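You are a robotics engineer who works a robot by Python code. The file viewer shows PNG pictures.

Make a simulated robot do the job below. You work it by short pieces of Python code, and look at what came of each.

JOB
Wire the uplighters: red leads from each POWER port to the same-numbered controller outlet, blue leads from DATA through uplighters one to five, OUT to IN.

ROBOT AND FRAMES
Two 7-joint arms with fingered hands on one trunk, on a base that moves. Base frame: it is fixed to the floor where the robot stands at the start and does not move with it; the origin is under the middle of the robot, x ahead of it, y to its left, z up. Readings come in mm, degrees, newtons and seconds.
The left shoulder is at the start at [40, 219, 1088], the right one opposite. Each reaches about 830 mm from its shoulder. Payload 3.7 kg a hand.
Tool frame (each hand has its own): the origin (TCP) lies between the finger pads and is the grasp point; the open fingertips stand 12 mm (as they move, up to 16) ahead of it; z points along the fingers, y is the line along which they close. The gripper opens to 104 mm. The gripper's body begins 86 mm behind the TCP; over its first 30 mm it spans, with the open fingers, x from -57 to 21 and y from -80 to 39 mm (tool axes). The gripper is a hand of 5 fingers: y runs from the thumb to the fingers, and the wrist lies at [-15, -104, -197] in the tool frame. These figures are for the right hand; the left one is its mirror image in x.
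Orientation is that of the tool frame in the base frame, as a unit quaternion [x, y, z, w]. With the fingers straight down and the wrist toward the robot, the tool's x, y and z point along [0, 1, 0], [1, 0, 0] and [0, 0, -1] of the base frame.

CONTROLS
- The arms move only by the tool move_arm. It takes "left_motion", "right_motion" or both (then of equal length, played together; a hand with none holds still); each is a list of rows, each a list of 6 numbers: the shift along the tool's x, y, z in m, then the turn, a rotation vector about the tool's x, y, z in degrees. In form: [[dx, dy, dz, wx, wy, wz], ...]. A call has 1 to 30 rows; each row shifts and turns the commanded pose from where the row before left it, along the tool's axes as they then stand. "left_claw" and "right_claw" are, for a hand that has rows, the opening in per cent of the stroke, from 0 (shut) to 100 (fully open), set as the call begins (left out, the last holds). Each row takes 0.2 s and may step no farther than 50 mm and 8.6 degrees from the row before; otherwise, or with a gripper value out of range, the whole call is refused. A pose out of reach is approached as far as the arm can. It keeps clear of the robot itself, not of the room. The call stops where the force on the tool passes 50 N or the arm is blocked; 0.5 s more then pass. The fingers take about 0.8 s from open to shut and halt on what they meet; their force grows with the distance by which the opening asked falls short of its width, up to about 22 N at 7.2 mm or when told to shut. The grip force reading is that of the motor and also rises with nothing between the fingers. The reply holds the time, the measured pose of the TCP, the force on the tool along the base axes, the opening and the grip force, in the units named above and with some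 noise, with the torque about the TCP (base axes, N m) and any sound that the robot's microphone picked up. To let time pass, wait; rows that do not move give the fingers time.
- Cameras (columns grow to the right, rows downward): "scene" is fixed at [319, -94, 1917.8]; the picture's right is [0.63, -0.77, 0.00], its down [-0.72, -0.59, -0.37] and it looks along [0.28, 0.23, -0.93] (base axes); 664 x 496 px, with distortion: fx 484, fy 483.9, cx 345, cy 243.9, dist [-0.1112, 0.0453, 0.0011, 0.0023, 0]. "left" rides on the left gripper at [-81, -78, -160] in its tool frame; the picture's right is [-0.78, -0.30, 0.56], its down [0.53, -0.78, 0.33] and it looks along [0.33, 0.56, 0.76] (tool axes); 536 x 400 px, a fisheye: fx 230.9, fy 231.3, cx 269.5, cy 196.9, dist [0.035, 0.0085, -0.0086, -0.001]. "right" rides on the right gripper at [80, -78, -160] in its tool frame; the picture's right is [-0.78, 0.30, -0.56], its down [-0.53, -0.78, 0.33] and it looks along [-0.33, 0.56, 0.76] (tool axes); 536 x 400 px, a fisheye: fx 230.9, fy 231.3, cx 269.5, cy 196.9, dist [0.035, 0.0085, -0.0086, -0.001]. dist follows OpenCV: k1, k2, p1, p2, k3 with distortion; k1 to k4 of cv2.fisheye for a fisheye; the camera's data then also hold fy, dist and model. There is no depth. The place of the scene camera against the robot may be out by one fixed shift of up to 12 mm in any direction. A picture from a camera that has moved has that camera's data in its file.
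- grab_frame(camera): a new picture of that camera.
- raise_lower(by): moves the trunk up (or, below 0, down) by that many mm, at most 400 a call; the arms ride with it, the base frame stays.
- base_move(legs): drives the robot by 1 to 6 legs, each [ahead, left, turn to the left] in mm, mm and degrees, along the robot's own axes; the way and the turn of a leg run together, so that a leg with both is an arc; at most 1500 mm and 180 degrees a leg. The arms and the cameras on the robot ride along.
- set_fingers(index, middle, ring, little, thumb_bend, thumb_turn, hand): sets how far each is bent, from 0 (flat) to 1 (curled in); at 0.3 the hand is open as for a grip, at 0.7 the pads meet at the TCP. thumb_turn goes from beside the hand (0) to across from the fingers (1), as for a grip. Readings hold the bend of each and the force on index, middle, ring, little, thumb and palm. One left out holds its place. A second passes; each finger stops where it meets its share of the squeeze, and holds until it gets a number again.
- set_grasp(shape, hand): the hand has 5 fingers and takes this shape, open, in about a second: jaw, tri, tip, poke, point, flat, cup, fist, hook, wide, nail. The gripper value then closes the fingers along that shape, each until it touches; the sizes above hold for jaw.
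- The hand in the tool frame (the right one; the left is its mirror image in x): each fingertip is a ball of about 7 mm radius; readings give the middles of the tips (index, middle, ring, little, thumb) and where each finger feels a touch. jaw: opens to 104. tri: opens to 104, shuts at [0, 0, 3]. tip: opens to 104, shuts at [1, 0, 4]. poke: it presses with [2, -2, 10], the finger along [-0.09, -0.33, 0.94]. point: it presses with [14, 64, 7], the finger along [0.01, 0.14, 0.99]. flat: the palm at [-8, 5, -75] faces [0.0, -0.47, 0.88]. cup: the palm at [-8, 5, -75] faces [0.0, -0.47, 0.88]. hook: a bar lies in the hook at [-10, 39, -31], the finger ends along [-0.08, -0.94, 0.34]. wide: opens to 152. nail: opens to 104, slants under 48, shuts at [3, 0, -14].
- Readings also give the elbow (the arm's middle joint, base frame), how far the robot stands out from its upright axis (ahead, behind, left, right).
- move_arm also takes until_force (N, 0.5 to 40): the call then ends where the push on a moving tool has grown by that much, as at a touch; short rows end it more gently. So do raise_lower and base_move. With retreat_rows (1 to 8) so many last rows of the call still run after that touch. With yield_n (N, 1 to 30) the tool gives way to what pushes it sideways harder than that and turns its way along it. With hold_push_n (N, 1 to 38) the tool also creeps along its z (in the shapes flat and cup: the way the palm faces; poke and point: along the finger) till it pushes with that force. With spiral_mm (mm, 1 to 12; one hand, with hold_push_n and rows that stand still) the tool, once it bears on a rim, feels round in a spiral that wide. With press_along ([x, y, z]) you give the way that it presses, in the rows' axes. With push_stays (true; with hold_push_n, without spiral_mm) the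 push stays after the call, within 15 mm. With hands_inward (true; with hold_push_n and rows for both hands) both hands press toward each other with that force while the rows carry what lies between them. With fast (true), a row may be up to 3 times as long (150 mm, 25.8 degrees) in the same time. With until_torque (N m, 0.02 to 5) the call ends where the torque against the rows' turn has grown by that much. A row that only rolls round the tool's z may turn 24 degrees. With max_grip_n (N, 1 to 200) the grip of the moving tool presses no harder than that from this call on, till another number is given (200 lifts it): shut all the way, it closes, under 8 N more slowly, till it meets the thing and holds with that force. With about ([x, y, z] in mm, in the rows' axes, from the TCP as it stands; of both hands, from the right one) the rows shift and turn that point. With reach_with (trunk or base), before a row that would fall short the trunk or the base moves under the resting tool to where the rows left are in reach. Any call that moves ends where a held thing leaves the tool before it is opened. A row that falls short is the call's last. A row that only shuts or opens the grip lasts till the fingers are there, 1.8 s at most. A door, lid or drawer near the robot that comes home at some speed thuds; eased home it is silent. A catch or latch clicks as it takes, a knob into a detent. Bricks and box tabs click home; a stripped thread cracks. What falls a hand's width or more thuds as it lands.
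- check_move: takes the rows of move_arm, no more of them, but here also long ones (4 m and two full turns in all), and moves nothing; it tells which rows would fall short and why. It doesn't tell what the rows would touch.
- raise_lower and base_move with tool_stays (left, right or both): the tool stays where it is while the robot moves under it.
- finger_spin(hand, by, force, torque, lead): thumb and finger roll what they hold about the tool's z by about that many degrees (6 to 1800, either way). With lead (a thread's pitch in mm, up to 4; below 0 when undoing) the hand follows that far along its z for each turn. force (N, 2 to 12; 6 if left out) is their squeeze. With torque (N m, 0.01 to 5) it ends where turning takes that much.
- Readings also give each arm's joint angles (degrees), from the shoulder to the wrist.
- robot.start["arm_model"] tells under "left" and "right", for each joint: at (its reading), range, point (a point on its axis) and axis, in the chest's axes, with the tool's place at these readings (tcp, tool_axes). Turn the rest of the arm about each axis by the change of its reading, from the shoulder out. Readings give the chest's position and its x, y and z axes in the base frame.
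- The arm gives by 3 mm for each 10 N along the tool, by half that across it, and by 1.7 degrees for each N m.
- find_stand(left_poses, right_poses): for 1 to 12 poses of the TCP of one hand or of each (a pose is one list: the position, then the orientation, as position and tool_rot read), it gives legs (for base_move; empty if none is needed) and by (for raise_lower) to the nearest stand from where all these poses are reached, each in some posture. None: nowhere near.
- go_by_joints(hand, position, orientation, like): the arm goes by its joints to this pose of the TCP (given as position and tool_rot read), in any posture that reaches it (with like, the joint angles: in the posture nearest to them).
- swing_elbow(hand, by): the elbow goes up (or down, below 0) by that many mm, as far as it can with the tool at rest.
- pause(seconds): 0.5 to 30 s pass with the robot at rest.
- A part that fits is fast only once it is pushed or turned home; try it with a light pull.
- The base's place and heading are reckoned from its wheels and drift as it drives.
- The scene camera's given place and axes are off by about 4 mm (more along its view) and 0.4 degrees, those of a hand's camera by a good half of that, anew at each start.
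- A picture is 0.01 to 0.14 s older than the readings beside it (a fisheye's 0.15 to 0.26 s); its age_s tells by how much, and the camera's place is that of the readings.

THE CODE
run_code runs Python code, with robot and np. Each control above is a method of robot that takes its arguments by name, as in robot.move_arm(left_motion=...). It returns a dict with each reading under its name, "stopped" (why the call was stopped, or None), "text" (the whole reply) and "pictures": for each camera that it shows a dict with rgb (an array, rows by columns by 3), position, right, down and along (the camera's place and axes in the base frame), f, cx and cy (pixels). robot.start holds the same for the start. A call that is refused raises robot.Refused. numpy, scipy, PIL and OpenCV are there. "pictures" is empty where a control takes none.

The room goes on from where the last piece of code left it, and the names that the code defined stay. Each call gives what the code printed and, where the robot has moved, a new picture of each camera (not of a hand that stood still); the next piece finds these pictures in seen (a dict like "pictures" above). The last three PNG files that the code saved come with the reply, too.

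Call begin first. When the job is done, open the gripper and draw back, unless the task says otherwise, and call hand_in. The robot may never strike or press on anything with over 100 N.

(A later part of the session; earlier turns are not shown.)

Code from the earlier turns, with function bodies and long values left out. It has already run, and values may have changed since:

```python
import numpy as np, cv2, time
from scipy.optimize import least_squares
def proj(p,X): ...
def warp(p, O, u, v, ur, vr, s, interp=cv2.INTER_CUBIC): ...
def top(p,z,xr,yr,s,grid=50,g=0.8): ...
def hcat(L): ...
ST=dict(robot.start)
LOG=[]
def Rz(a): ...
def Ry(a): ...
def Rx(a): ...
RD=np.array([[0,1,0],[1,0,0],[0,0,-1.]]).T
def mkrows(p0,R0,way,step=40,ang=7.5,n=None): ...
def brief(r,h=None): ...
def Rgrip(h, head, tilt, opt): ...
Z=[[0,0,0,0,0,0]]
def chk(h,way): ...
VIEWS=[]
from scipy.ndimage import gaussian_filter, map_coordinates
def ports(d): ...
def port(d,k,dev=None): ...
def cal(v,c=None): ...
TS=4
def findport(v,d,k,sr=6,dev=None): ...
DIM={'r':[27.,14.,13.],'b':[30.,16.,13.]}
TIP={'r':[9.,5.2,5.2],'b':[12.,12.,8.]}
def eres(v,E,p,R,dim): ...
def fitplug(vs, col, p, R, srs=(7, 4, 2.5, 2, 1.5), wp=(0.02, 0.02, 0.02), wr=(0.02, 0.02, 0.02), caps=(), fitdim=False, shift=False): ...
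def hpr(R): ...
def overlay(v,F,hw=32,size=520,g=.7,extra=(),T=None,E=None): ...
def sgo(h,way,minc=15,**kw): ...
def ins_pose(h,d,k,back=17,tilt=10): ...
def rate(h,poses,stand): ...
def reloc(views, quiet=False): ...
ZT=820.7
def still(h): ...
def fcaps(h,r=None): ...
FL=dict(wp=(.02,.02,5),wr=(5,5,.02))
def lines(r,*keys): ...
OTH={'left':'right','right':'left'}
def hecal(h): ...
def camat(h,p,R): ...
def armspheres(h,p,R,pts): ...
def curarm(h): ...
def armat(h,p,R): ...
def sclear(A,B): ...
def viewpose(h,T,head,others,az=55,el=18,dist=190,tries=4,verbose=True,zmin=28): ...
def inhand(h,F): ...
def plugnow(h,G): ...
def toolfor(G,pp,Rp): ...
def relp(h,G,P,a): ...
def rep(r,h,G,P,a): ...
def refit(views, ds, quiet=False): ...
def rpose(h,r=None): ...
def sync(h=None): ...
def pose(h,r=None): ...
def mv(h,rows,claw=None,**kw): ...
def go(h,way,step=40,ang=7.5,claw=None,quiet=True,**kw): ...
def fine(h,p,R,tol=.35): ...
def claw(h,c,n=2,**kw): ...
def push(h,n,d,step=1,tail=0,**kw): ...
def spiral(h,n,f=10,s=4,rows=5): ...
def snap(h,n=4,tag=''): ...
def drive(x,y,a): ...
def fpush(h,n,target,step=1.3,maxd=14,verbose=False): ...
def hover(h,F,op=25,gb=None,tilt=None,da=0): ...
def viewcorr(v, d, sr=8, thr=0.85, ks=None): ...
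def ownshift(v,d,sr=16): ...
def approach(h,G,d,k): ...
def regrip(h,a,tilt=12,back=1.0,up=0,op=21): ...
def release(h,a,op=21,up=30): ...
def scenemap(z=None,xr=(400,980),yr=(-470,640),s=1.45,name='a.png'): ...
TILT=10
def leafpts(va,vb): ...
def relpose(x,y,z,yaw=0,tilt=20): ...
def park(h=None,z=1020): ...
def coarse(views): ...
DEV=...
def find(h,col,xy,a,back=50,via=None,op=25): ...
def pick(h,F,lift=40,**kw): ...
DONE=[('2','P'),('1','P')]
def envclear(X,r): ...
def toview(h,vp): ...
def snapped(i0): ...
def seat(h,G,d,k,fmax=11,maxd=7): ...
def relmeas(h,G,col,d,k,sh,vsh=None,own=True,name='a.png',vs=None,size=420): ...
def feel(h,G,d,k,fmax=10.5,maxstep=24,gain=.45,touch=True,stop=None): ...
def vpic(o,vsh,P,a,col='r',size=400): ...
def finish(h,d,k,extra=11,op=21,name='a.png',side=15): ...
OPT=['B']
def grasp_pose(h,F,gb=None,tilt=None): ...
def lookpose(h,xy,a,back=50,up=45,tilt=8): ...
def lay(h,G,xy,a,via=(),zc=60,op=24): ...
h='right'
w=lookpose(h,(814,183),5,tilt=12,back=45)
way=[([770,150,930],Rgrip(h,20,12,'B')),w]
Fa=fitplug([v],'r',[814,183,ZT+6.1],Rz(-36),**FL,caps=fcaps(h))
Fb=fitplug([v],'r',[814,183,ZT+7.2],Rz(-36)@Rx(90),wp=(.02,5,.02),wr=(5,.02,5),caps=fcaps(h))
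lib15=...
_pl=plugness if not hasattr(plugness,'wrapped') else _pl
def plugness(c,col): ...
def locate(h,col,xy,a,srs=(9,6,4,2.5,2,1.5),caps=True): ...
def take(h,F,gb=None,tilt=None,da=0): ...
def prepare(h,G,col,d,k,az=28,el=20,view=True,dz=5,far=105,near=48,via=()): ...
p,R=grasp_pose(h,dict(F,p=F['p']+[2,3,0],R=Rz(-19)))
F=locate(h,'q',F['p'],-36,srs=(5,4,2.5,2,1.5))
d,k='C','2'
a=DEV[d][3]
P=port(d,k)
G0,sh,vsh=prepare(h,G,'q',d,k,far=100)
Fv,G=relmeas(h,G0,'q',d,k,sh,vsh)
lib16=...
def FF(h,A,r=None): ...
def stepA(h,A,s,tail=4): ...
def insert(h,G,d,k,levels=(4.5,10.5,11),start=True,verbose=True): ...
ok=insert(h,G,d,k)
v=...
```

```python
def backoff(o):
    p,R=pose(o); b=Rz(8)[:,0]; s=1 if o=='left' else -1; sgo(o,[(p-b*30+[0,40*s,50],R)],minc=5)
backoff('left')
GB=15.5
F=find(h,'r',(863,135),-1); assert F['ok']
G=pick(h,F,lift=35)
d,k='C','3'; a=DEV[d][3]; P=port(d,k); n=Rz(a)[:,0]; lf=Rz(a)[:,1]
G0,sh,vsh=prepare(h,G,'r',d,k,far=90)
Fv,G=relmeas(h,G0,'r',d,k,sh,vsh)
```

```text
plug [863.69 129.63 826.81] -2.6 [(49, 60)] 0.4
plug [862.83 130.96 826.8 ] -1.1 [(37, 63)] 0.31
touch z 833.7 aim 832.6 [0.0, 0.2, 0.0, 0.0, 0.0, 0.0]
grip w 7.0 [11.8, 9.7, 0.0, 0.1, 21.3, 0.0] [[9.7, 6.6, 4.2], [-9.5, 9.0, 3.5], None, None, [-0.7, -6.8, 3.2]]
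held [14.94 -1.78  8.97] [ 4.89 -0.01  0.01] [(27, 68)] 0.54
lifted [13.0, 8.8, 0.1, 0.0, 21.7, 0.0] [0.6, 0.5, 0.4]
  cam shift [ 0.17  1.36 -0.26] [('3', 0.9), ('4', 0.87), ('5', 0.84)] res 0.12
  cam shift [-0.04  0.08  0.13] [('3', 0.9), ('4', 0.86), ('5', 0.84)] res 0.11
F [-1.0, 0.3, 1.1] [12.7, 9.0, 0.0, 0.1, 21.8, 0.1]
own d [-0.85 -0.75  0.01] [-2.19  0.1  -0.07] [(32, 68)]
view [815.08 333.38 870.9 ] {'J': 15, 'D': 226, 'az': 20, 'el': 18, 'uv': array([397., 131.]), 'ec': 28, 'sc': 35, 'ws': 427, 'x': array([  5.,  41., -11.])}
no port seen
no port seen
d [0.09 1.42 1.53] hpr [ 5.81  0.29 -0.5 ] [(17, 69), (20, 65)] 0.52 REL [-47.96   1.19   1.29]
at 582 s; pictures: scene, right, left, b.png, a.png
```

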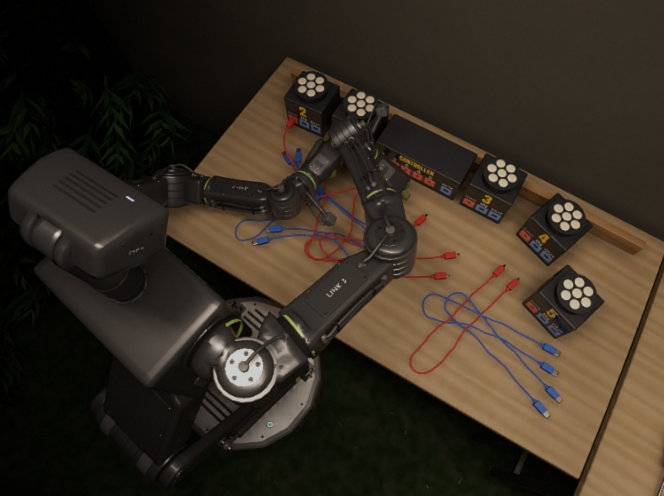

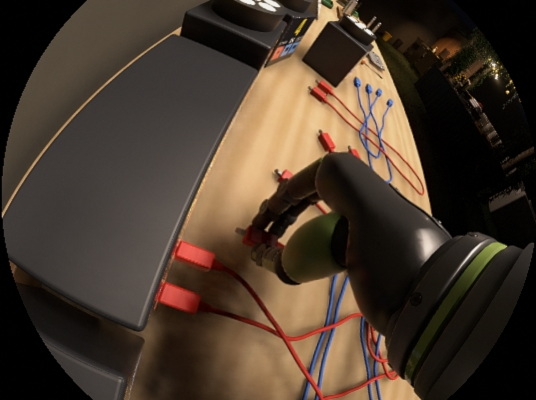

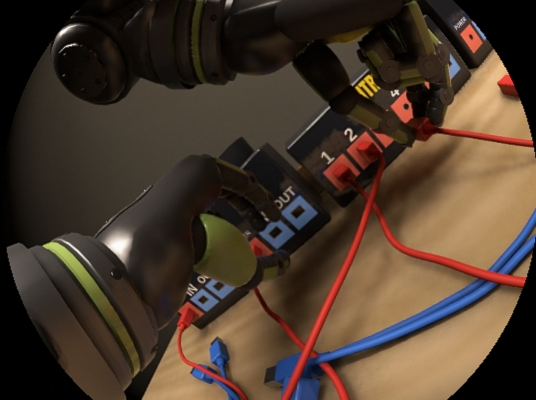

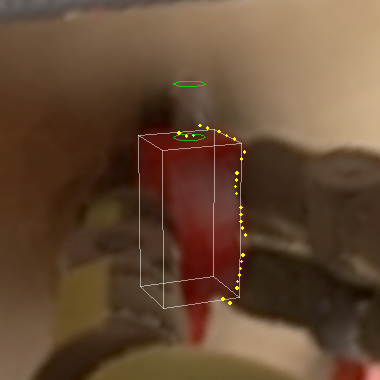

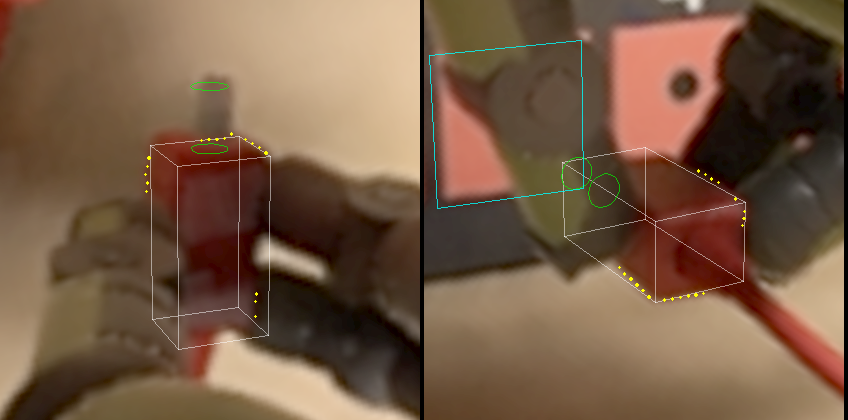

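```python
lib17=r'''
def plugness(c,col):
    c=c.astype(float); R_,G_,B_=c[...,0],c[...,1],c[...,2]; cl=lambda x,a,b:np.clip((x-a)/(b-a),0,1)
    if col in 'rq': return cl((R_-G_)/(np.maximum(R_-B_,0)+1),.62,.78)*cl((R_-G_)/(abs(R_)+5),.15,.27)*cl(R_-G_,7,15)
    return cl((B_+3)/(abs(R_)+3),.98,1.23)*cl(B_-R_,2,10)
plugness.wrapped=True
def nominal(h,col):
    sx=1 if (h=='right')==(OPT[0]=='B') else -1; t=TILT if OPT[0]=='B' else 0
    Rt=Rgrip(h,0,t,OPT[0]); z=6.4 if col in 'rb' else 5.4
    return np.array([0,0,z])+Rt.T@[17.3,0,0],Rt.T
def fitheld(h,col,V,sh=np.zeros(3),G=None,wz=3,wpitch=.5):
    G=G or nominal(h,col); pp,Rp=plugnow(h,G); caps=[(A+sh,B+sh,r) for A,B,r in fcaps(h)]; out=[]
    for dx,dy,da in[(0,0,0),(1.5,1.2,-3),(-1.5,1.2,3),(1.5,-1.2,3),(-1.5,-1.2,-3)]:
        F=fitplug(V,col,pp+sh+Rp@[dx,dy,0],Rp@Rz(da),caps=caps,srs=(3,2.2,1.6),wp=(.08,.08,wz),wr=(.5,wpitch,.08))
        r=np.concatenate([eres(v,E,F['p'],F['R'],F['dim']) for v,E in zip(V,F['Es']) if E and len(E['a'])]+[np.zeros(0)])
        out.append((np.exp(-r**2/2/.35**2).sum()-.08*(hpr(Rp.T@F['R'])[0])**2,F))
    out.sort(key=lambda o:-o[0]); print('  scores',[(round(s),round(float(hpr(Rp.T@F['R'])[0]),1)) for s,F in out]); return out[0][1]
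def relmeas(h,G,col,d,k,sh,vsh=None,name='a.png',vs=None,size=400):
    a=DEV[d][3]; P=port(d,k); pp,Rp=plugnow(h,G)
    vl,vr=vs or (cal(snap(h,8)),cal(snap(OTH[h],6)) if vsh is not None else None)
    vl=dict(vl); vl['position']=vl['position']+sh; V=[vl]
    if vr is not None: vr=dict(vr); vr['position']=vr['position']+vsh; V.append(vr)
    F=fitheld(h,col,V,sh,G,wz=.25 if len(V)>1 else 3,wpitch=.15 if len(V)>1 else .5)
    print('hpr',hpr(F['R'])-[a,0,0],F['n'],F['rms'],'REL',Rz(a).T@(F['p']-P))
    sq=[P+Rz(a)@[0,y,z] for y,z in((14,12),(-14,12),(-14,-16),(14,-16),(14,12))]
    hcat([overlay(v,F,E=E,extra=[sq] if v is vr else [],hw=30,size=size,g=.6) for v,E in zip(V,F['Es'])]).save(name)
    return F,inhand(h,F)
def take(h,F,gb=None,tilt=None,da=0):
    a=hpr(F['R'])[0]; c=F['p']-Rz(a)[:,0]*14; F1=dict(F,p=c+Rz(a+da)[:,0]*14,R=Rz(a+da)); p,R=grasp_pose(h,F1,gb,tilt)
    go(h,[(p+[0,0,5],R)],step=10); fine(h,p+[0,0,5],R)
    r=go(h,[(p+[0,0,-3],R)],step=1,until_force=1.2); print('touch z',r[h+'_position'][2],'aim',p[2].round(1),r[h+'_finger forces'])
    r=claw(h,0,5); print('grip w',r[h+'_gripper_width'],r[h+'_finger forces'],r[h+'_touch'])
    return None,nominal(h,F['col'])
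def prepare(h,G,col,d,k,az=28,el=20,view=True,dz=5,far=105,near=48,via=()):
    a=DEV[d][3]; P=port(d,k); n=Rz(a)[:,0]; vsh=None
    w=toolfor(G,P-n*far+[0,0,dz],Rz(a)); sgo(h,[toolfor(G,np.array([q[0],q[1],ZT+q[2]]),Rz(q[3])) for q in via]+[w],minc=3,step=20,ang=6); fine(h,*w)
    vl=cal(snap(h,8)); sh=ownshift(vl,d); print('F',ST[h+'_contact_force'],ST[h+'_finger forces'])
    pp,Rp=plugnow(h,G); F=fitheld(h,col,[vl],G=G); G=inhand(h,F)
    print('own d',Rz(a).T@(F['p']-pp),hpr(F['R'])-[a,0,0],F['n'])
    if view:
        o=OTH[h]; vp=viewpose(o,P-n*25,a,[curarm(h),armat(h,*toolfor(G,P,Rz(a)))],az=az,el=el); toview(o,vp)
        vv=cal(snap(o,6)); vsh=ownshift(vv,d,8)
    w=toolfor(G,P-n*near-sh,Rz(a)); go(h,[w],step=15); fine(h,*w)
    if view and not vsh.any(): vsh=ownshift(cal(snap(o,6)),d,8)
    return G,sh,vsh
'''
exec(lib17); open('lib17.py','w').write(lib17)
vs=(cal(VIEWS[-2]),cal(VIEWS[-1])); vsh=ownshift(vs[1],d,8)
Fv,G=relmeas(h,nominal(h,'r'),'r',d,k,sh,vsh,vs=vs); print(G[0])
```

```text
no port seen
no port seen
  scores [(29, 2.4), (29, 2.6), (29, 2.5), (29, 2.5), (21, 4.9)]
hpr [-2.67 -1.52 -0.08] [(39, 69), (4, 60)] 0.26 REL [-47.05   0.42  -0.14]
[15.33 -3.08  9.07]
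at 582 s; pictures: a.png
```

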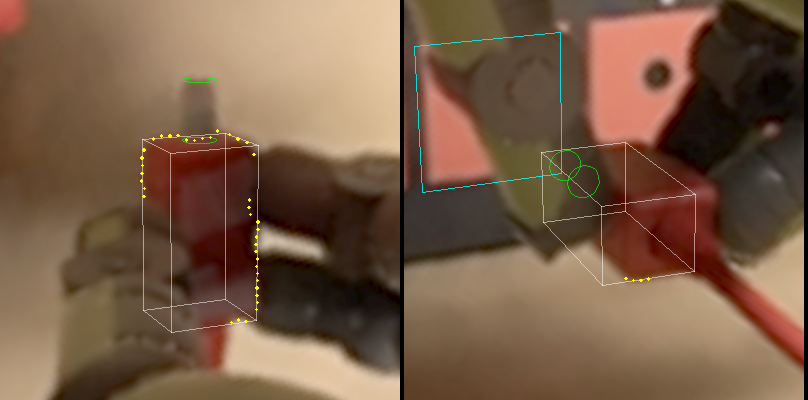

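```python
lib17+=r'''
def findhole(v,d,k,sr=6):
    P=port(d,k); a=DEV[d][3]; u=-Rz(a)[:,1]; blue=k in 'IOD'; m=9.5 if blue else 6.5; mz=7 if blue else 6.5
    if (d,k) in DONE: return None
    uv=proj(v,P)
    if not(8<uv[0]<528 and 8<uv[1]<392 and np.hypot(uv[0]-269.5,uv[1]-197)<255): return None
    A,B=np.meshgrid(-m+(np.arange(int(2*m*TS))+.5)/TS,-mz+(np.arange(int(2*mz*TS))+.5)/TS)
    T=gaussian_filter(1-((abs(A)<6.6)&(abs(B)<4.6) if blue else np.hypot(A,B)<3.2).astype(np.float32),.6*TS)
    im=warp(v,P,u,[0,0,-1],(-m-sr,m+sr),(-mz-sr,mz+sr),TS).astype(np.float32)
    ch=(im[...,2]-0.5*im[...,0]) if blue else (im[...,0]-0.5*im[...,2])
    M=cv2.matchTemplate(ch,T,cv2.TM_CCOEFF_NORMED); j,i=np.unravel_index(M.argmax(),M.shape)
    du=i/TS-sr; dv=j/TS-sr; return proj(v,P+u*du-np.array([0,0,dv])),M[j,i],(du,dv)
def viewcorr(v,d,sr=8,thr=.85,ks=None):
    O=[]
    for k in ks or ports(d):
        if (d,k) in DONE: continue
        f=findport(v,d,k,sr)
        if not(f and f[1]>thr):
            w=port(d,k)-v['position']; f=findhole(v,d,k,min(sr,7)) if w@Rz(DEV[d][3])[:,0]/np.linalg.norm(w)>.55 else None
            if f and f[1]<.88: f=None
        if f and f[1]>thr: O.append((k,f[0],f[1]))
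    if not O: print('no port seen'); return v
    def f(x):
        w=dict(v); w['position']=v['position']+x
        return np.concatenate([proj(w,port(d,k))-uv for k,uv,s in O]+[x*.15])
    s=least_squares(f,np.zeros(3),loss='soft_l1',f_scale=.5); w=dict(v); w['position']=v['position']+s.x
    if sr>4: print('  cam shift',s.x,[(k,round(float(c),2)) for k,uv,c in O],'res',np.abs(s.fun[:-3]).max().round(2))
    return w
'''
exec(lib17); open('lib17.py','w').write(lib17)
vsh=ownshift(vs[1],d,8)
Fv,G=relmeas(h,G,'r',d,k,sh,vsh,vs=vs); print(G[0])
```

```text
no port seen
no port seen
  scores [(31, 0.0), (30, 0.2), (30, -0.1), (30, 0.3), (29, 0.1)]
hpr [-2.65 -2.2  -0.13] [(39, 68), (4, 60)] 0.22 REL [-46.98   0.37  -0.46]
[15.35 -3.04  9.39]
at 582 s; pictures: a.png
```

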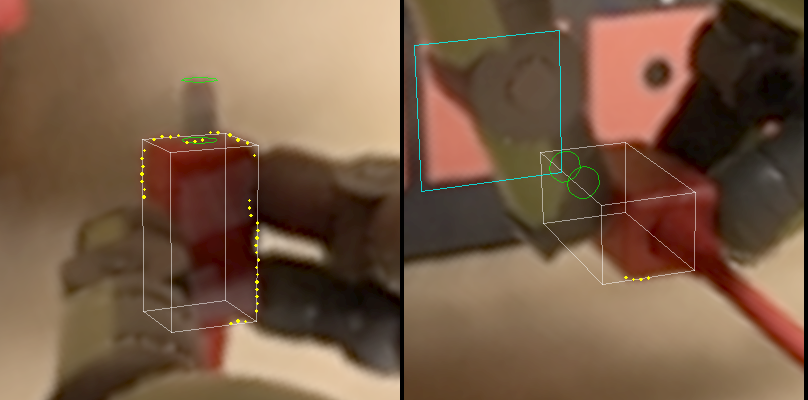

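```python
print([findhole(vs[1],'C',kk) for kk in '345'])
G=inhand(h,dict(p=P+Rz(a)@[-47.2,-1.2,-.4],R=Rz(a-2.3)))
ok=insert(h,G,d,k,levels=(4.5,12,12.5))
if ok: v=finish(h,d,k)
else: vpic('left',vsh,P,a,'r').save('a.png')
```

```text
[(array([381.16, 125.04]), np.float32(0.34528384), (np.float64(-0.75), np.float64(-6.0))), (array([405.32, 106.32]), np.float32(0.876488), (np.float64(0.75), np.float64(-1.75))), (array([423.78,  95.12]), np.float32(0.5903646), (np.float64(-5.75), np.float64(4.25)))]
   !! heard: snap
-9.6:(-0.2 -0.7 0.5) -8.3:(-1.2 -0.7 1.0) -7.0:(-3.1 -1.2 0.8) -6.2:(-3.1 -0.5 0.7) -5.4:(-4.2 -1.0 1.0) -4.6:(-4.9 -1.1 1.1) RELAX -6.9:(-1.3 -0.7 0.5) -7.4:(-0.1 -0.6 0.5) -7.4,-0.4,0.3:(0.4 -1.0 -0.5) -7.4,-1.1,-0.1:(-0.6 0.3 0.3) 
 -6.1:(-2.5 0.0 0.5) -4.8:(-5.6 -0.5 0.8) -3.5:(-6.9 -0.9 0.8) -2.2:(-6.1 2.3 1.5) -0.9:(-8.6 -0.5 1.1) 0.4:(-9.2 0.5 1.8) 1.7:(-8.6 0.6 1.9) 3.0:(-8.1 0.4 1.8)
snap [(606.8, 'snap')] [12.1, 9.3, 0.1, 0.0, 22.0, 0.0] T [-0.01  0.02  0.01]
   [(-8.2), (1.1, (-8.2)), (2.2, (-9.8))]
open [0.0, 0.1, 0.0, 0.0, 1.2, 0.1] [-0.78 -0.65  0.47]
at 620 s; pictures: scene, right, a.png
```

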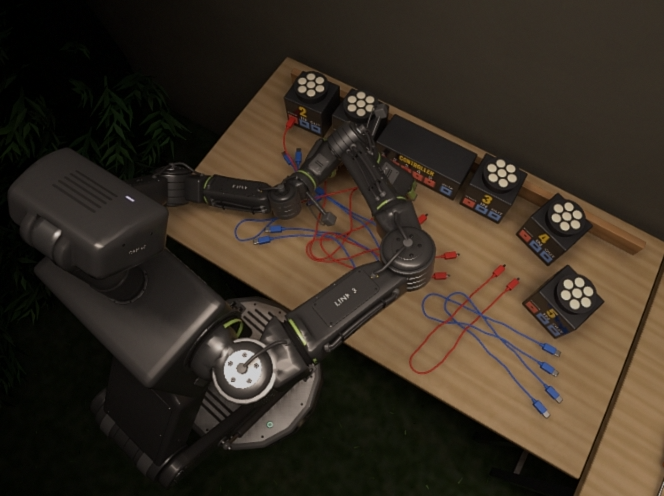

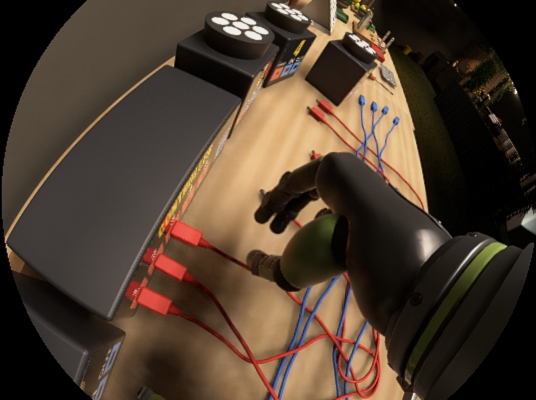

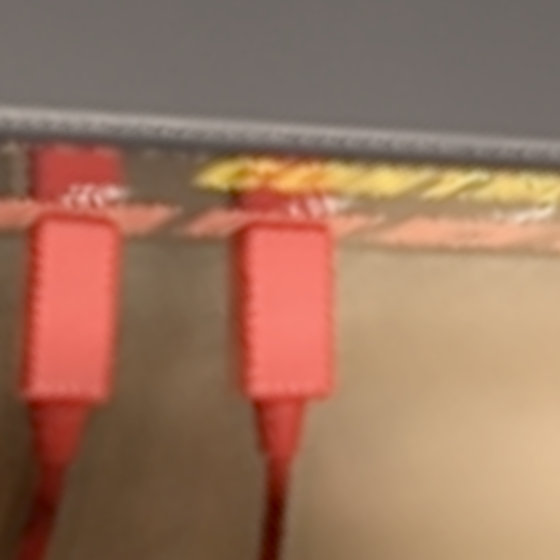

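```python
lib17=lib17.replace("f[1]<.88","f[1]<.86"); exec(lib17)
def setport(dd,kk):
    global d,k,a,P,n,lf
    d,k=dd,kk; a=DEV[d][3]; P=port(d,k); n=Rz(a)[:,0]; lf=Rz(a)[:,1]
backoff('left')
F=find(h,'r',(828,90),-2); assert F['ok']
G=pick(h,F,lift=35)
setport('3','P')
G0,sh,vsh=prepare(h,G,'r',d,k,far=105)
Fv,G=relmeas(h,G0,'r',d,k,sh,vsh)
```

```text
plug [827.82  86.98 826.81] -9.1 [(53, 62)] 0.32
plug [826.14  86.29 826.8 ] -6.9 [(40, 63)] 0.35
touch z 833.7 aim 832.6 [0.0, 0.3, 0.0, 0.0, 0.1, 0.0]
grip w 7.6 [11.5, 9.4, 0.0, 0.1, 21.0, 0.0] [[9.1, 4.9, 4.1], [-9.5, 7.3, 3.0], None, None, [0.8, -9.5, 2.8]]
lifted [11.9, 10.0, 0.0, 0.0, 21.8, 0.0] [0.0, 0.4, -0.1]
  cam shift [-2.26  1.15 -1.08] [('P', 0.94), ('I', 0.93), ('O', 0.9)] res 0.22
F [0.1, -0.2, 0.1] [12.4, 9.1, 0.0, 0.1, 21.4, 0.0]
  scores [(22, -8.1), (22, -8.3), (22, -8.2), (22, -8.3), (22, -8.0)]
own d [-0.04 -1.35 -0.02] [-8.03 -0.04 -0.23] [(38, 68)]
view [844.01 139.61 871.62] {'J': 18, 'D': 240, 'az': 22, 'el': 18, 'uv': array([382., 167.]), 'ec': 28, 'sc': 35, 'ws': 538, 'x': array([ 6., 46., -0.])}
  cam shift [-0.18  0.56 -1.09] [('P', 0.98)] res 0.03
  scores [(48, 7.2), (47, 7.1), (47, 7.1), (47, 7.4), (46, 7.3)]
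hpr [ 7.21 -0.18  0.  ] [(43, 68), (24, 58)] 0.19 REL [-49.6    1.24  -0.44]
at 645 s; pictures: scene, right, left, a.png
```

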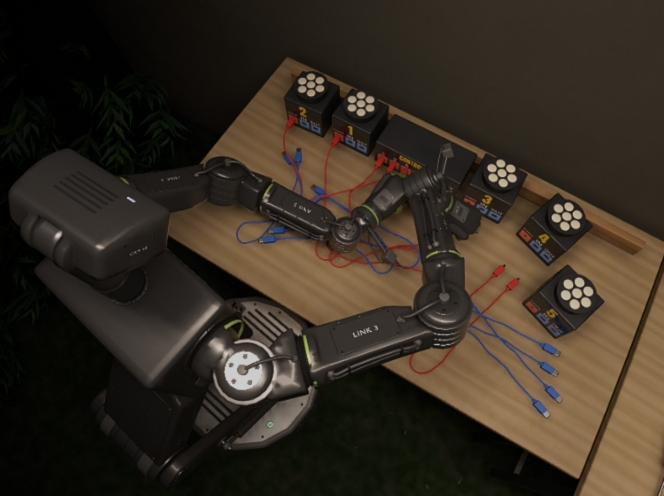

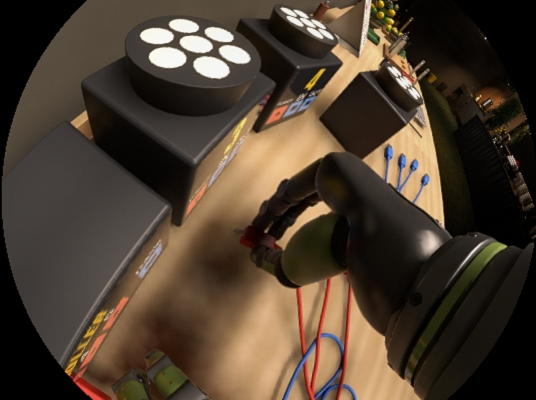

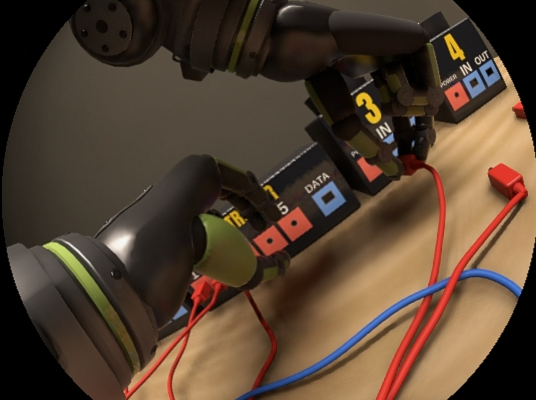

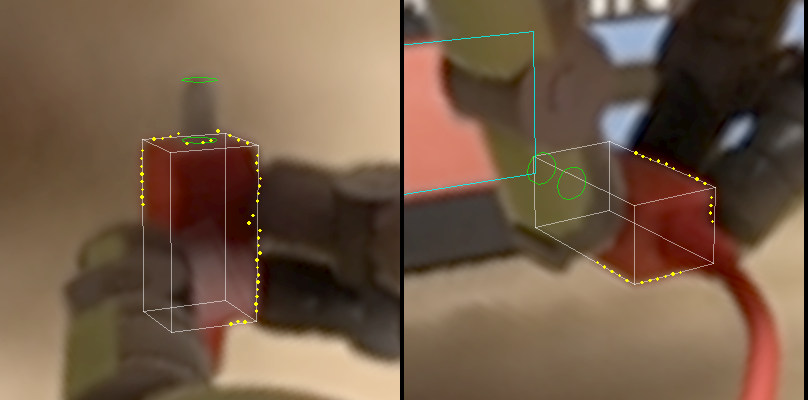

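```python
ok=insert(h,G,d,k,levels=(4.5,11,12))
if ok: v=finish(h,d,k,extra=10.5)
else: vpic('left',vsh,P,a,'r').save('a.png')
```

```text
!! heard: snap
-9.9:(-1.4 -0.7 -0.8) -8.6:(-3.5 -0.9 -1.1) -7.8:(-3.7 -0.6 -0.9) -7.0:(-4.3 -1.4 -0.6) -6.2:(-4.9 -0.6 -0.3) RELAX -8.5:(-0.9 -0.4 0.3) 
 -7.2:(-1.1 0.3 -0.5) -5.9:(-3.6 -0.7 -0.5) -4.6:(-6.4 -1.3 -0.3) -3.3:(-7.9 -1.2 0.2) -2.0:(-10.2 -1.2 0.3) -1.2:(-11.2 -0.4 0.5) RELAX -4.2:(-5.1 -0.6 -0.1) -6.6:(1.4 1.8 -1.2) -6.6,1.3,-0.7:(2.8 1.2 -0.5) -6.6,2.1,-1.0:(3.7 -0.1 -0.2) 
 -5.3:(2.1 -1.1 0.6) -4.0:(-1.1 -3.2 0.5) -2.7:(-3.7 -3.4 0.8) -1.4:(-5.2 -2.4 1.5) -0.1:(-7.4 -3.0 1.3) 1.2:(-8.8 -3.1 1.5)
snap [(678.2, 'snap')] [13.4, 9.6, 0.0, 0.0, 21.0, 0.0] T [-0.07  0.03 -0.07]
   [(-7.8), (1.1, (-6.7)), (2.2, (-9.5))]
open [0.1, 0.0, 0.0, 0.1, 0.0, 0.0] [-0.97 -0.21 -0.2 ]
at 690 s; pictures: scene, right, a.png
```

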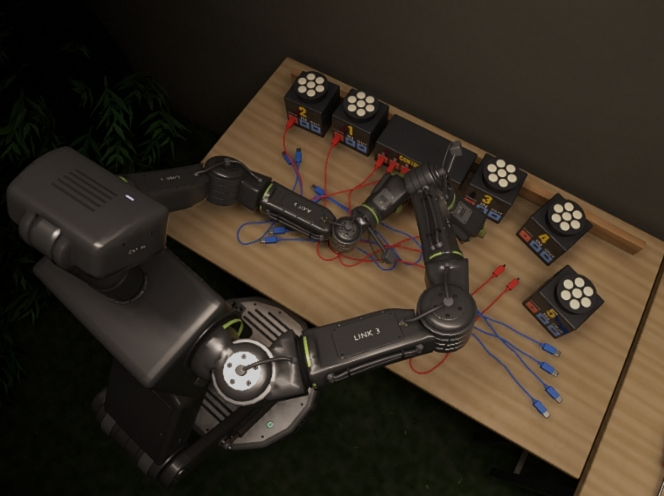

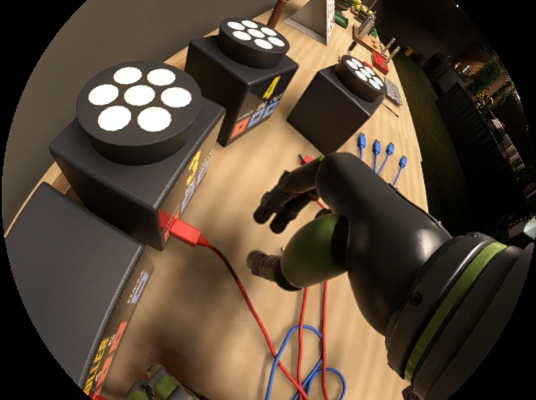

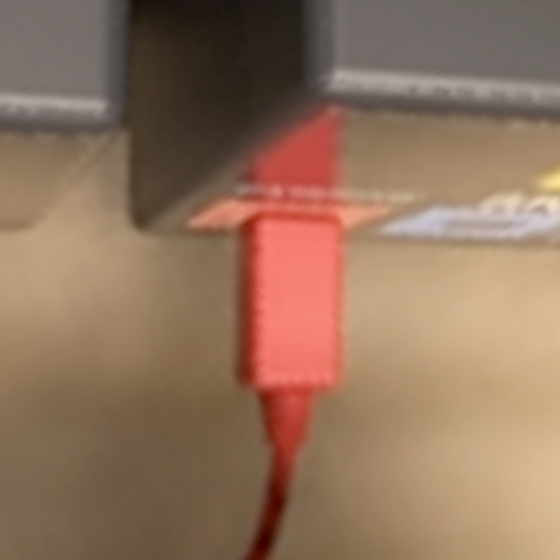

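```python
backoff('left'); park('left',1000)
sgo('right',[([760,-60,1000],Rz(0)@Ry(-5)@RD)])
v=cal(snap('right',5))
sgo('right',[([700,-230,1020],Rz(-10)@Ry(-10)@RD)]); v2=cal(snap('right',5))
ps2=scenemap(s=1.2)
hcat([top(v,826,(520,930),(-170,330),1.7),top(v2,826,(520,930),(-430,40),1.7)]).save('b.png')
```

```text
at 700 s; pictures: scene, right, left, a.png, b.png
```

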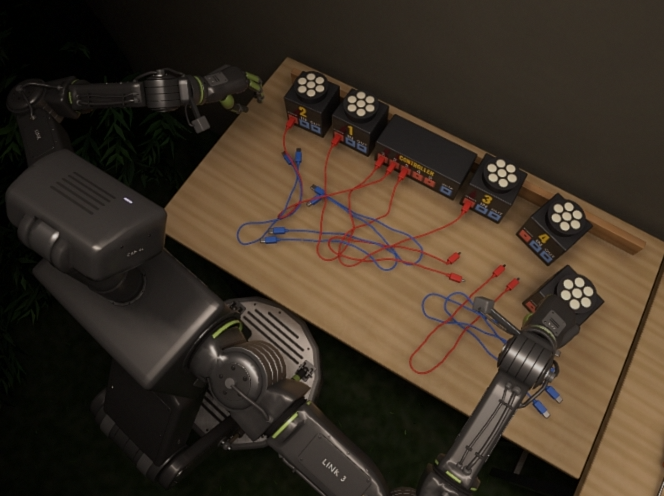

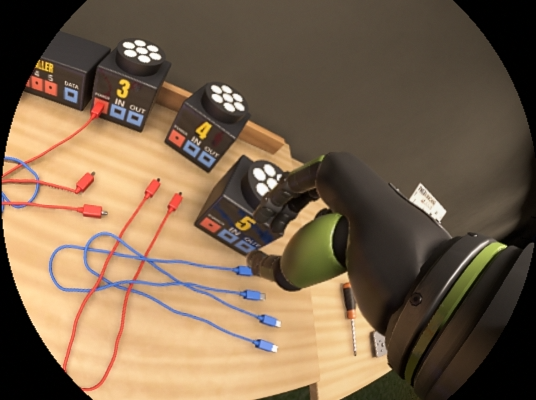

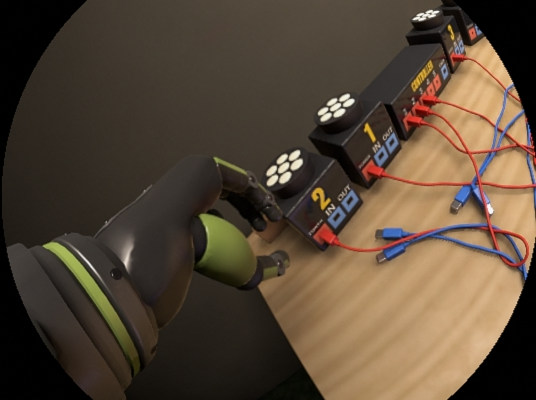

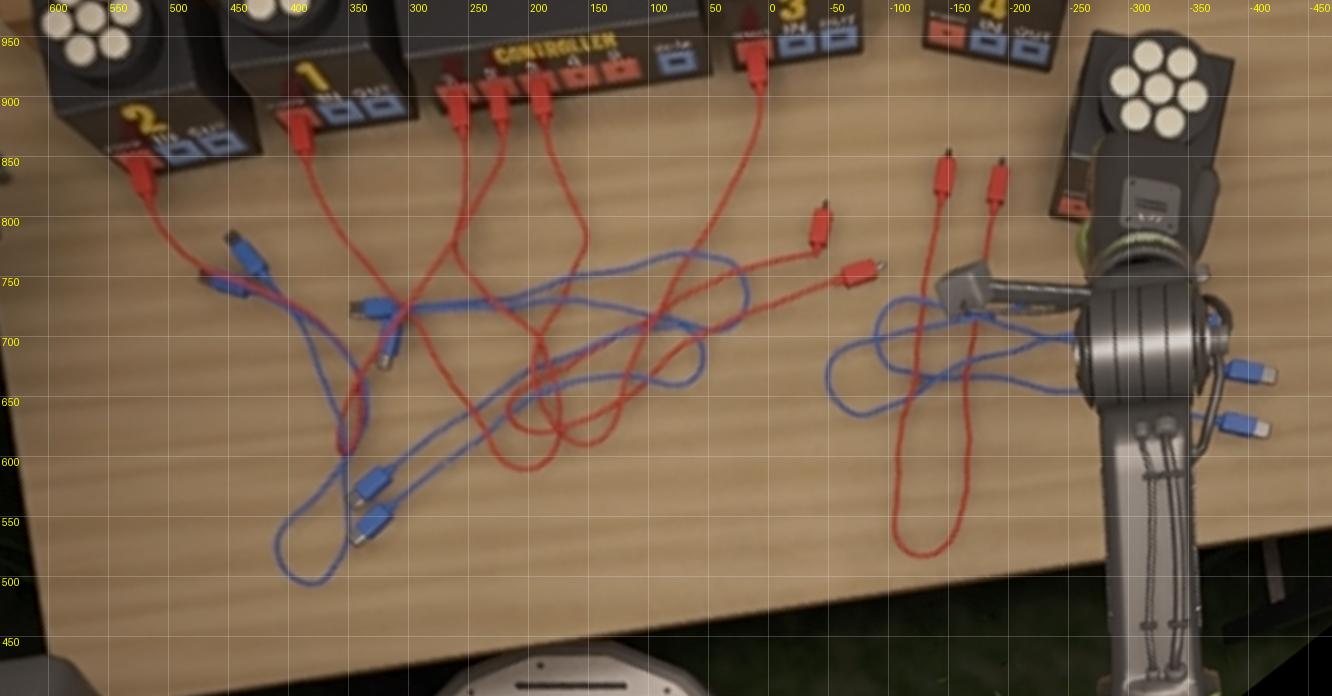

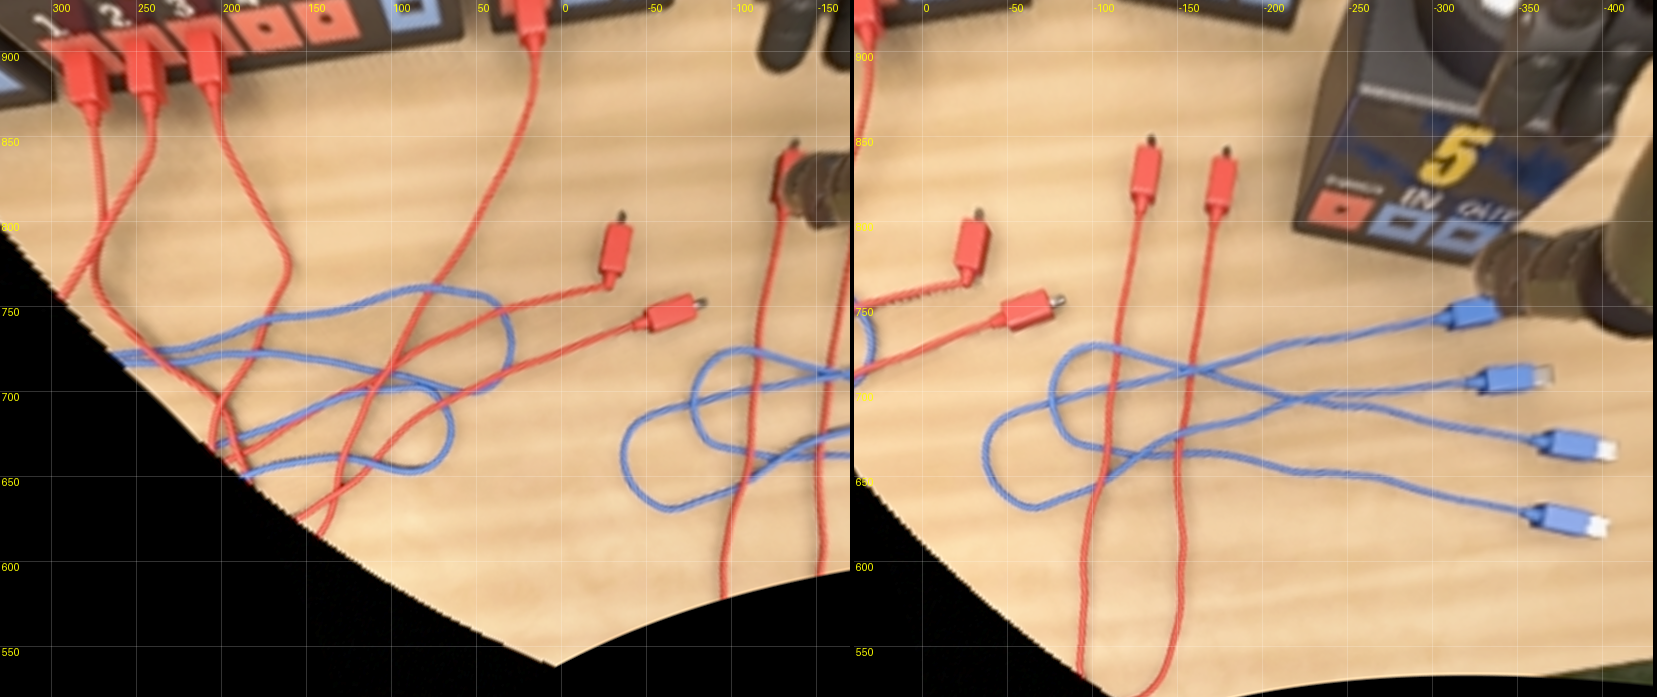

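```python
def stand(): bx,by,ba=ST['robot x, y, heading']; return (bx,by,ba,ST['chest position'][2])
print(rate('right',[([748,-63,832],Rgrip('right',hh,10,'B')) for hh in(-75,-60,-45)]+[ins_pose('right','4','P'),ins_pose('right','5','P'),([826,-130,832],Rgrip('right',-10,10,'B'))],stand()))
F=find(h,'r',(795,-33),-9); assert F['ok']
G=pick(h,F,lift=55)
setport('C','4')
G0,sh,vsh=prepare(h,G,'r',d,k,far=95,via=[(790,60,70,0)])
Fv,G=relmeas(h,G0,'r',d,k,sh,vsh)
```

```text
[-99, -99, -99, 2, 28, 29]
plug [797.08 -34.94 826.81] -11.5 [(55, 62)] 0.41
plug [796.67 -36.1  826.8 ] -12.4 [(35, 63)] 0.21
touch z 833.3 aim 832.6 [0.0, 2.1, 0.1, 0.0, 0.0, 0.0]
grip w 6.6 [12.6, 9.8, 0.0, 0.0, 22.6, 0.0] [[10.1, 5.1, 4.0], [-9.6, 7.3, 4.2], None, None, [-1.4, -8.5, 3.4]]
lifted [12.3, 9.2, 0.0, 0.0, 21.6, 0.0] [0.0, -0.2, -1.6]
  cam shift [-0.95  0.27 -0.42] [('4', 0.92), ('5', 0.91), ('D', 0.87)] res 0.08
F [0.8, -0.3, -0.1] [12.0, 11.4, 0.1, 0.0, 23.4, 0.1]
  scores [(16, -0.9), (15, -1.3), (11, -2.1), (9, -1.8), (-1, 3.0)]
own d [-3.03  2.69 -0.  ] [-0.87  0.09 -0.21] [(24, 68)]
view [815.44 331.92 869.41] {'J': 13, 'D': 203, 'az': 20, 'el': 15, 'uv': array([398.,  60.]), 'ec': 28, 'sc': 35, 'ws': 459, 'x': array([  7.,  35., -29.])}
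  cam shift [-0.23  0.05 -1.09] [('4', 0.86)] res 0.02
  scores [(38, 3.1), (37, 3.0), (37, 3.0), (35, -0.8), (34, -0.8)]
hpr [ 3.11 -0.85 -0.22] [(30, 66), (30, 72)] 0.25 REL [-48.48  -2.33  -1.43]
at 722 s; pictures: scene, right, left, a.png
```

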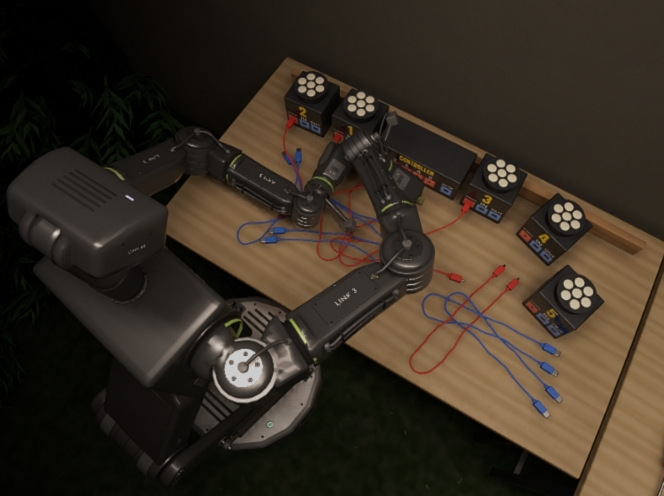

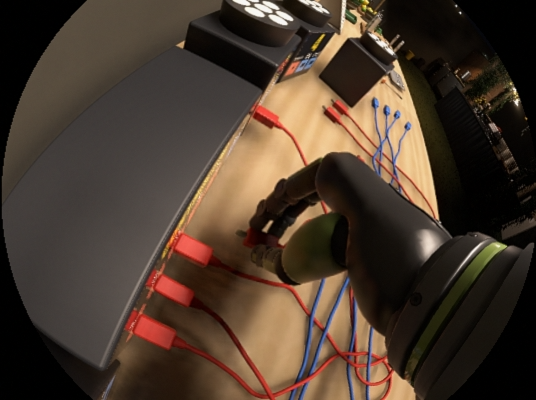

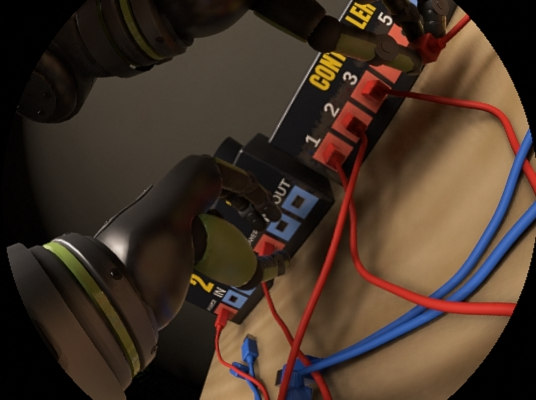

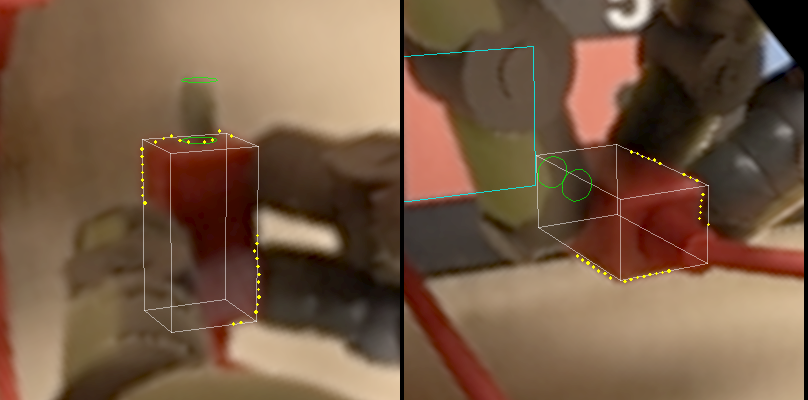

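```python
print(G[0])
ok=insert(h,G,d,k,levels=(4.5,10))
if not ok: vpic('left',vsh,P,a,'r').save('a.png')
else: v=finish(h,d,k)
```

```text
[12.5  -0.58 10.54]
-9.7:(-1.4 -1.1 -0.5) -8.4:(-3.3 -1.6 -0.8) -7.6:(-2.8 -3.1 -1.3) -6.8:(-2.7 -3.0 -0.9) -6.0:(-4.3 -2.9 -0.8) -5.2:(-4.8 -2.9 -1.1) RELAX -7.4:(-1.0 -2.5 -1.3) -7.4,-1.8,-0.7:(0.7 -1.3 -0.4) -7.4,-2.6,-1.0:(1.0 -1.1 0.2) -7.4,-3.4,-0.8:(0.2 -3.6 -1.1) 
 -6.1:(-1.5 -1.9 0.4) -4.8:(-4.3 -0.2 0.4) -3.5:(-4.6 0.5 0.7) -2.2:(-4.7 0.7 1.3) -0.9:(-5.6 0.6 1.4) 0.4:(-6.8 0.5 1.5) 1.7:(-8.7 0.4 1.6) 2.5:(-8.8 0.5 1.8) 3.3:(-10.2 -0.3 1.7)
snap [] [12.2, 11.4, 0.1, 0.0, 24.4, 0.0] T [0.03 0.05 0.05]
at 748 s; pictures: scene, right, a.png
```

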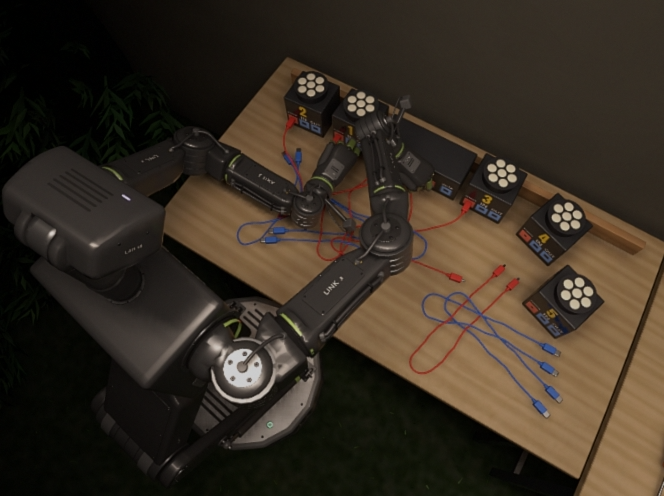

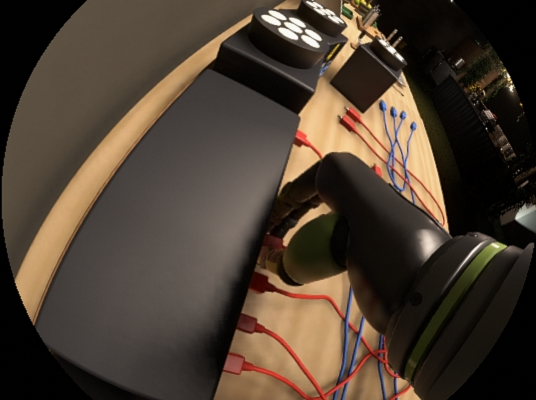

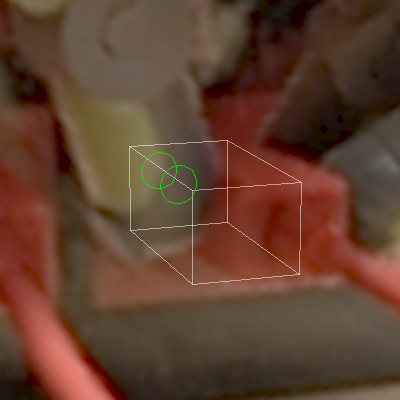

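```python
A=Rz(a); L=[]
r,dd,f=fpush(h,n,-1.5,verbose=True); print(FF(h,A)); L.append(vpic('left',vsh,P,a))
for s in([0,1.8,0],[0,1.5,0]):
    print(stepA(h,A,s),ST['right_finger forces'],ST['right_touch']); L.append(vpic('left',vsh,P,a))
hcat(L).save('a.png')
```

```text
[(-10.4), (2.6, (-9.0)), (5.2, (-4.1)), (6.4, (-3.6)), (7.3, (-2.7)), (7.8, (-2.3)), (8.3, (1.1))]
[ 1.64  1.9  -0.08]
[ 0.24 -0.54  0.  ] [11.8, 10.7, 0.0, 0.0, 21.6, 0.1] [[10.1, 5.1, 4.1], [-8.7, 6.9, 3.1], None, None, [-1.0, -8.4, 2.8]]
[-1.8  -2.59 -0.17] [13.1, 11.0, 0.1, 0.1, 21.2, 0.0] [[11.4, 7.6, 5.0], [-10.2, 6.7, 3.3], None, None, [-1.3, -8.4, 2.6]]
at 758 s; pictures: scene, right, a.png
```

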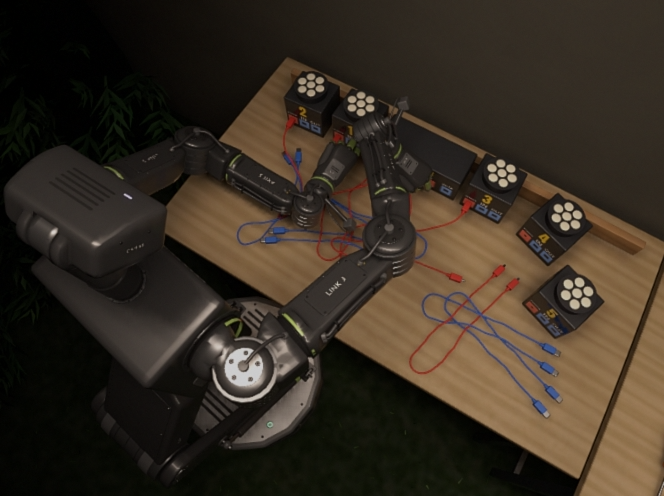

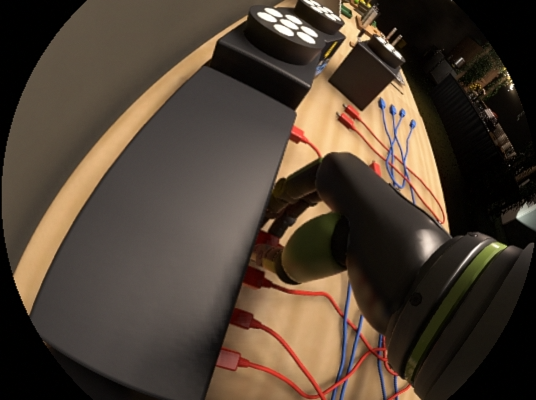

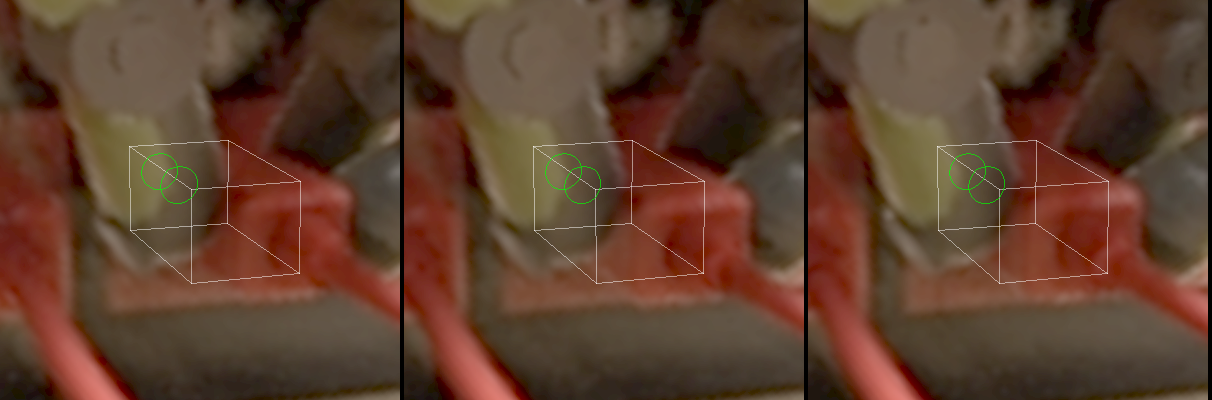

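```python
def regrip(h,a,tilt=12,back=1.0,up=0,op=20,lat=0):
    A=Rz(a); n=A[:,0]; r=claw(h,op,3); print('open',r[h+'_finger forces']); p,R=pose(h); R2=Rgrip(h,a,tilt,'B'); c=p+R@[0,0,3]-n*back+[0,0,up]+A[:,1]*lat
    go(h,[(c-R2@[0,0,3],R2)],step=3,ang=3); r=claw(h,0,5); print('regrip',r[h+'_finger forces'],r[h+'_touch'],A.T@r[h+'_mean force'])
    return G[0]+pose(h)[1].T@(n*back),G[1]
stepA(h,A,[-.6,-.8,0])
G=regrip(h,a,tilt=11,back=3.2); L=[vpic('left',vsh,P,a)]
ok=insert(h,G,d,k,levels=(11,12),start=False)
if not ok: hcat(L+[vpic('left',vsh,P,a,'r')]).save('a.png')
else: v=finish(h,d,k)
```

```text
open [0.0, 0.0, 0.0, 0.1, 2.6, 0.1]
regrip [9.3, 9.4, 0.1, 0.1, 19.9, 0.1] [[9.1, 7.7, 3.0], [-8.7, 8.8, 3.5], None, None, [-0.6, -6.8, 2.9]] [ 0.74 -0.22  0.2 ]
   !! heard: snap
-5.2:(-1.5 1.0 -0.1) -3.9:(-3.1 1.1 0.2) -2.6:(-6.0 0.5 0.6) -1.3:(-8.5 0.0 0.6) 0.0:(-10.3 -0.9 0.8) 0.8:(-8.2 -0.1 0.3)
snap [(770.6, 'snap')] [9.9, 10.9, 0.0, 0.0, 20.9, 0.0] T [-0.01  0.08  0.  ]
   [(-7.6), (1.1, (-8.1)), (2.2, (-10.1))]
open [0.1, 0.0, 0.1, 0.0, 1.5, 0.0] [-0.23 -0.6  -0.26]
at 781 s; pictures: scene, right, a.png
```

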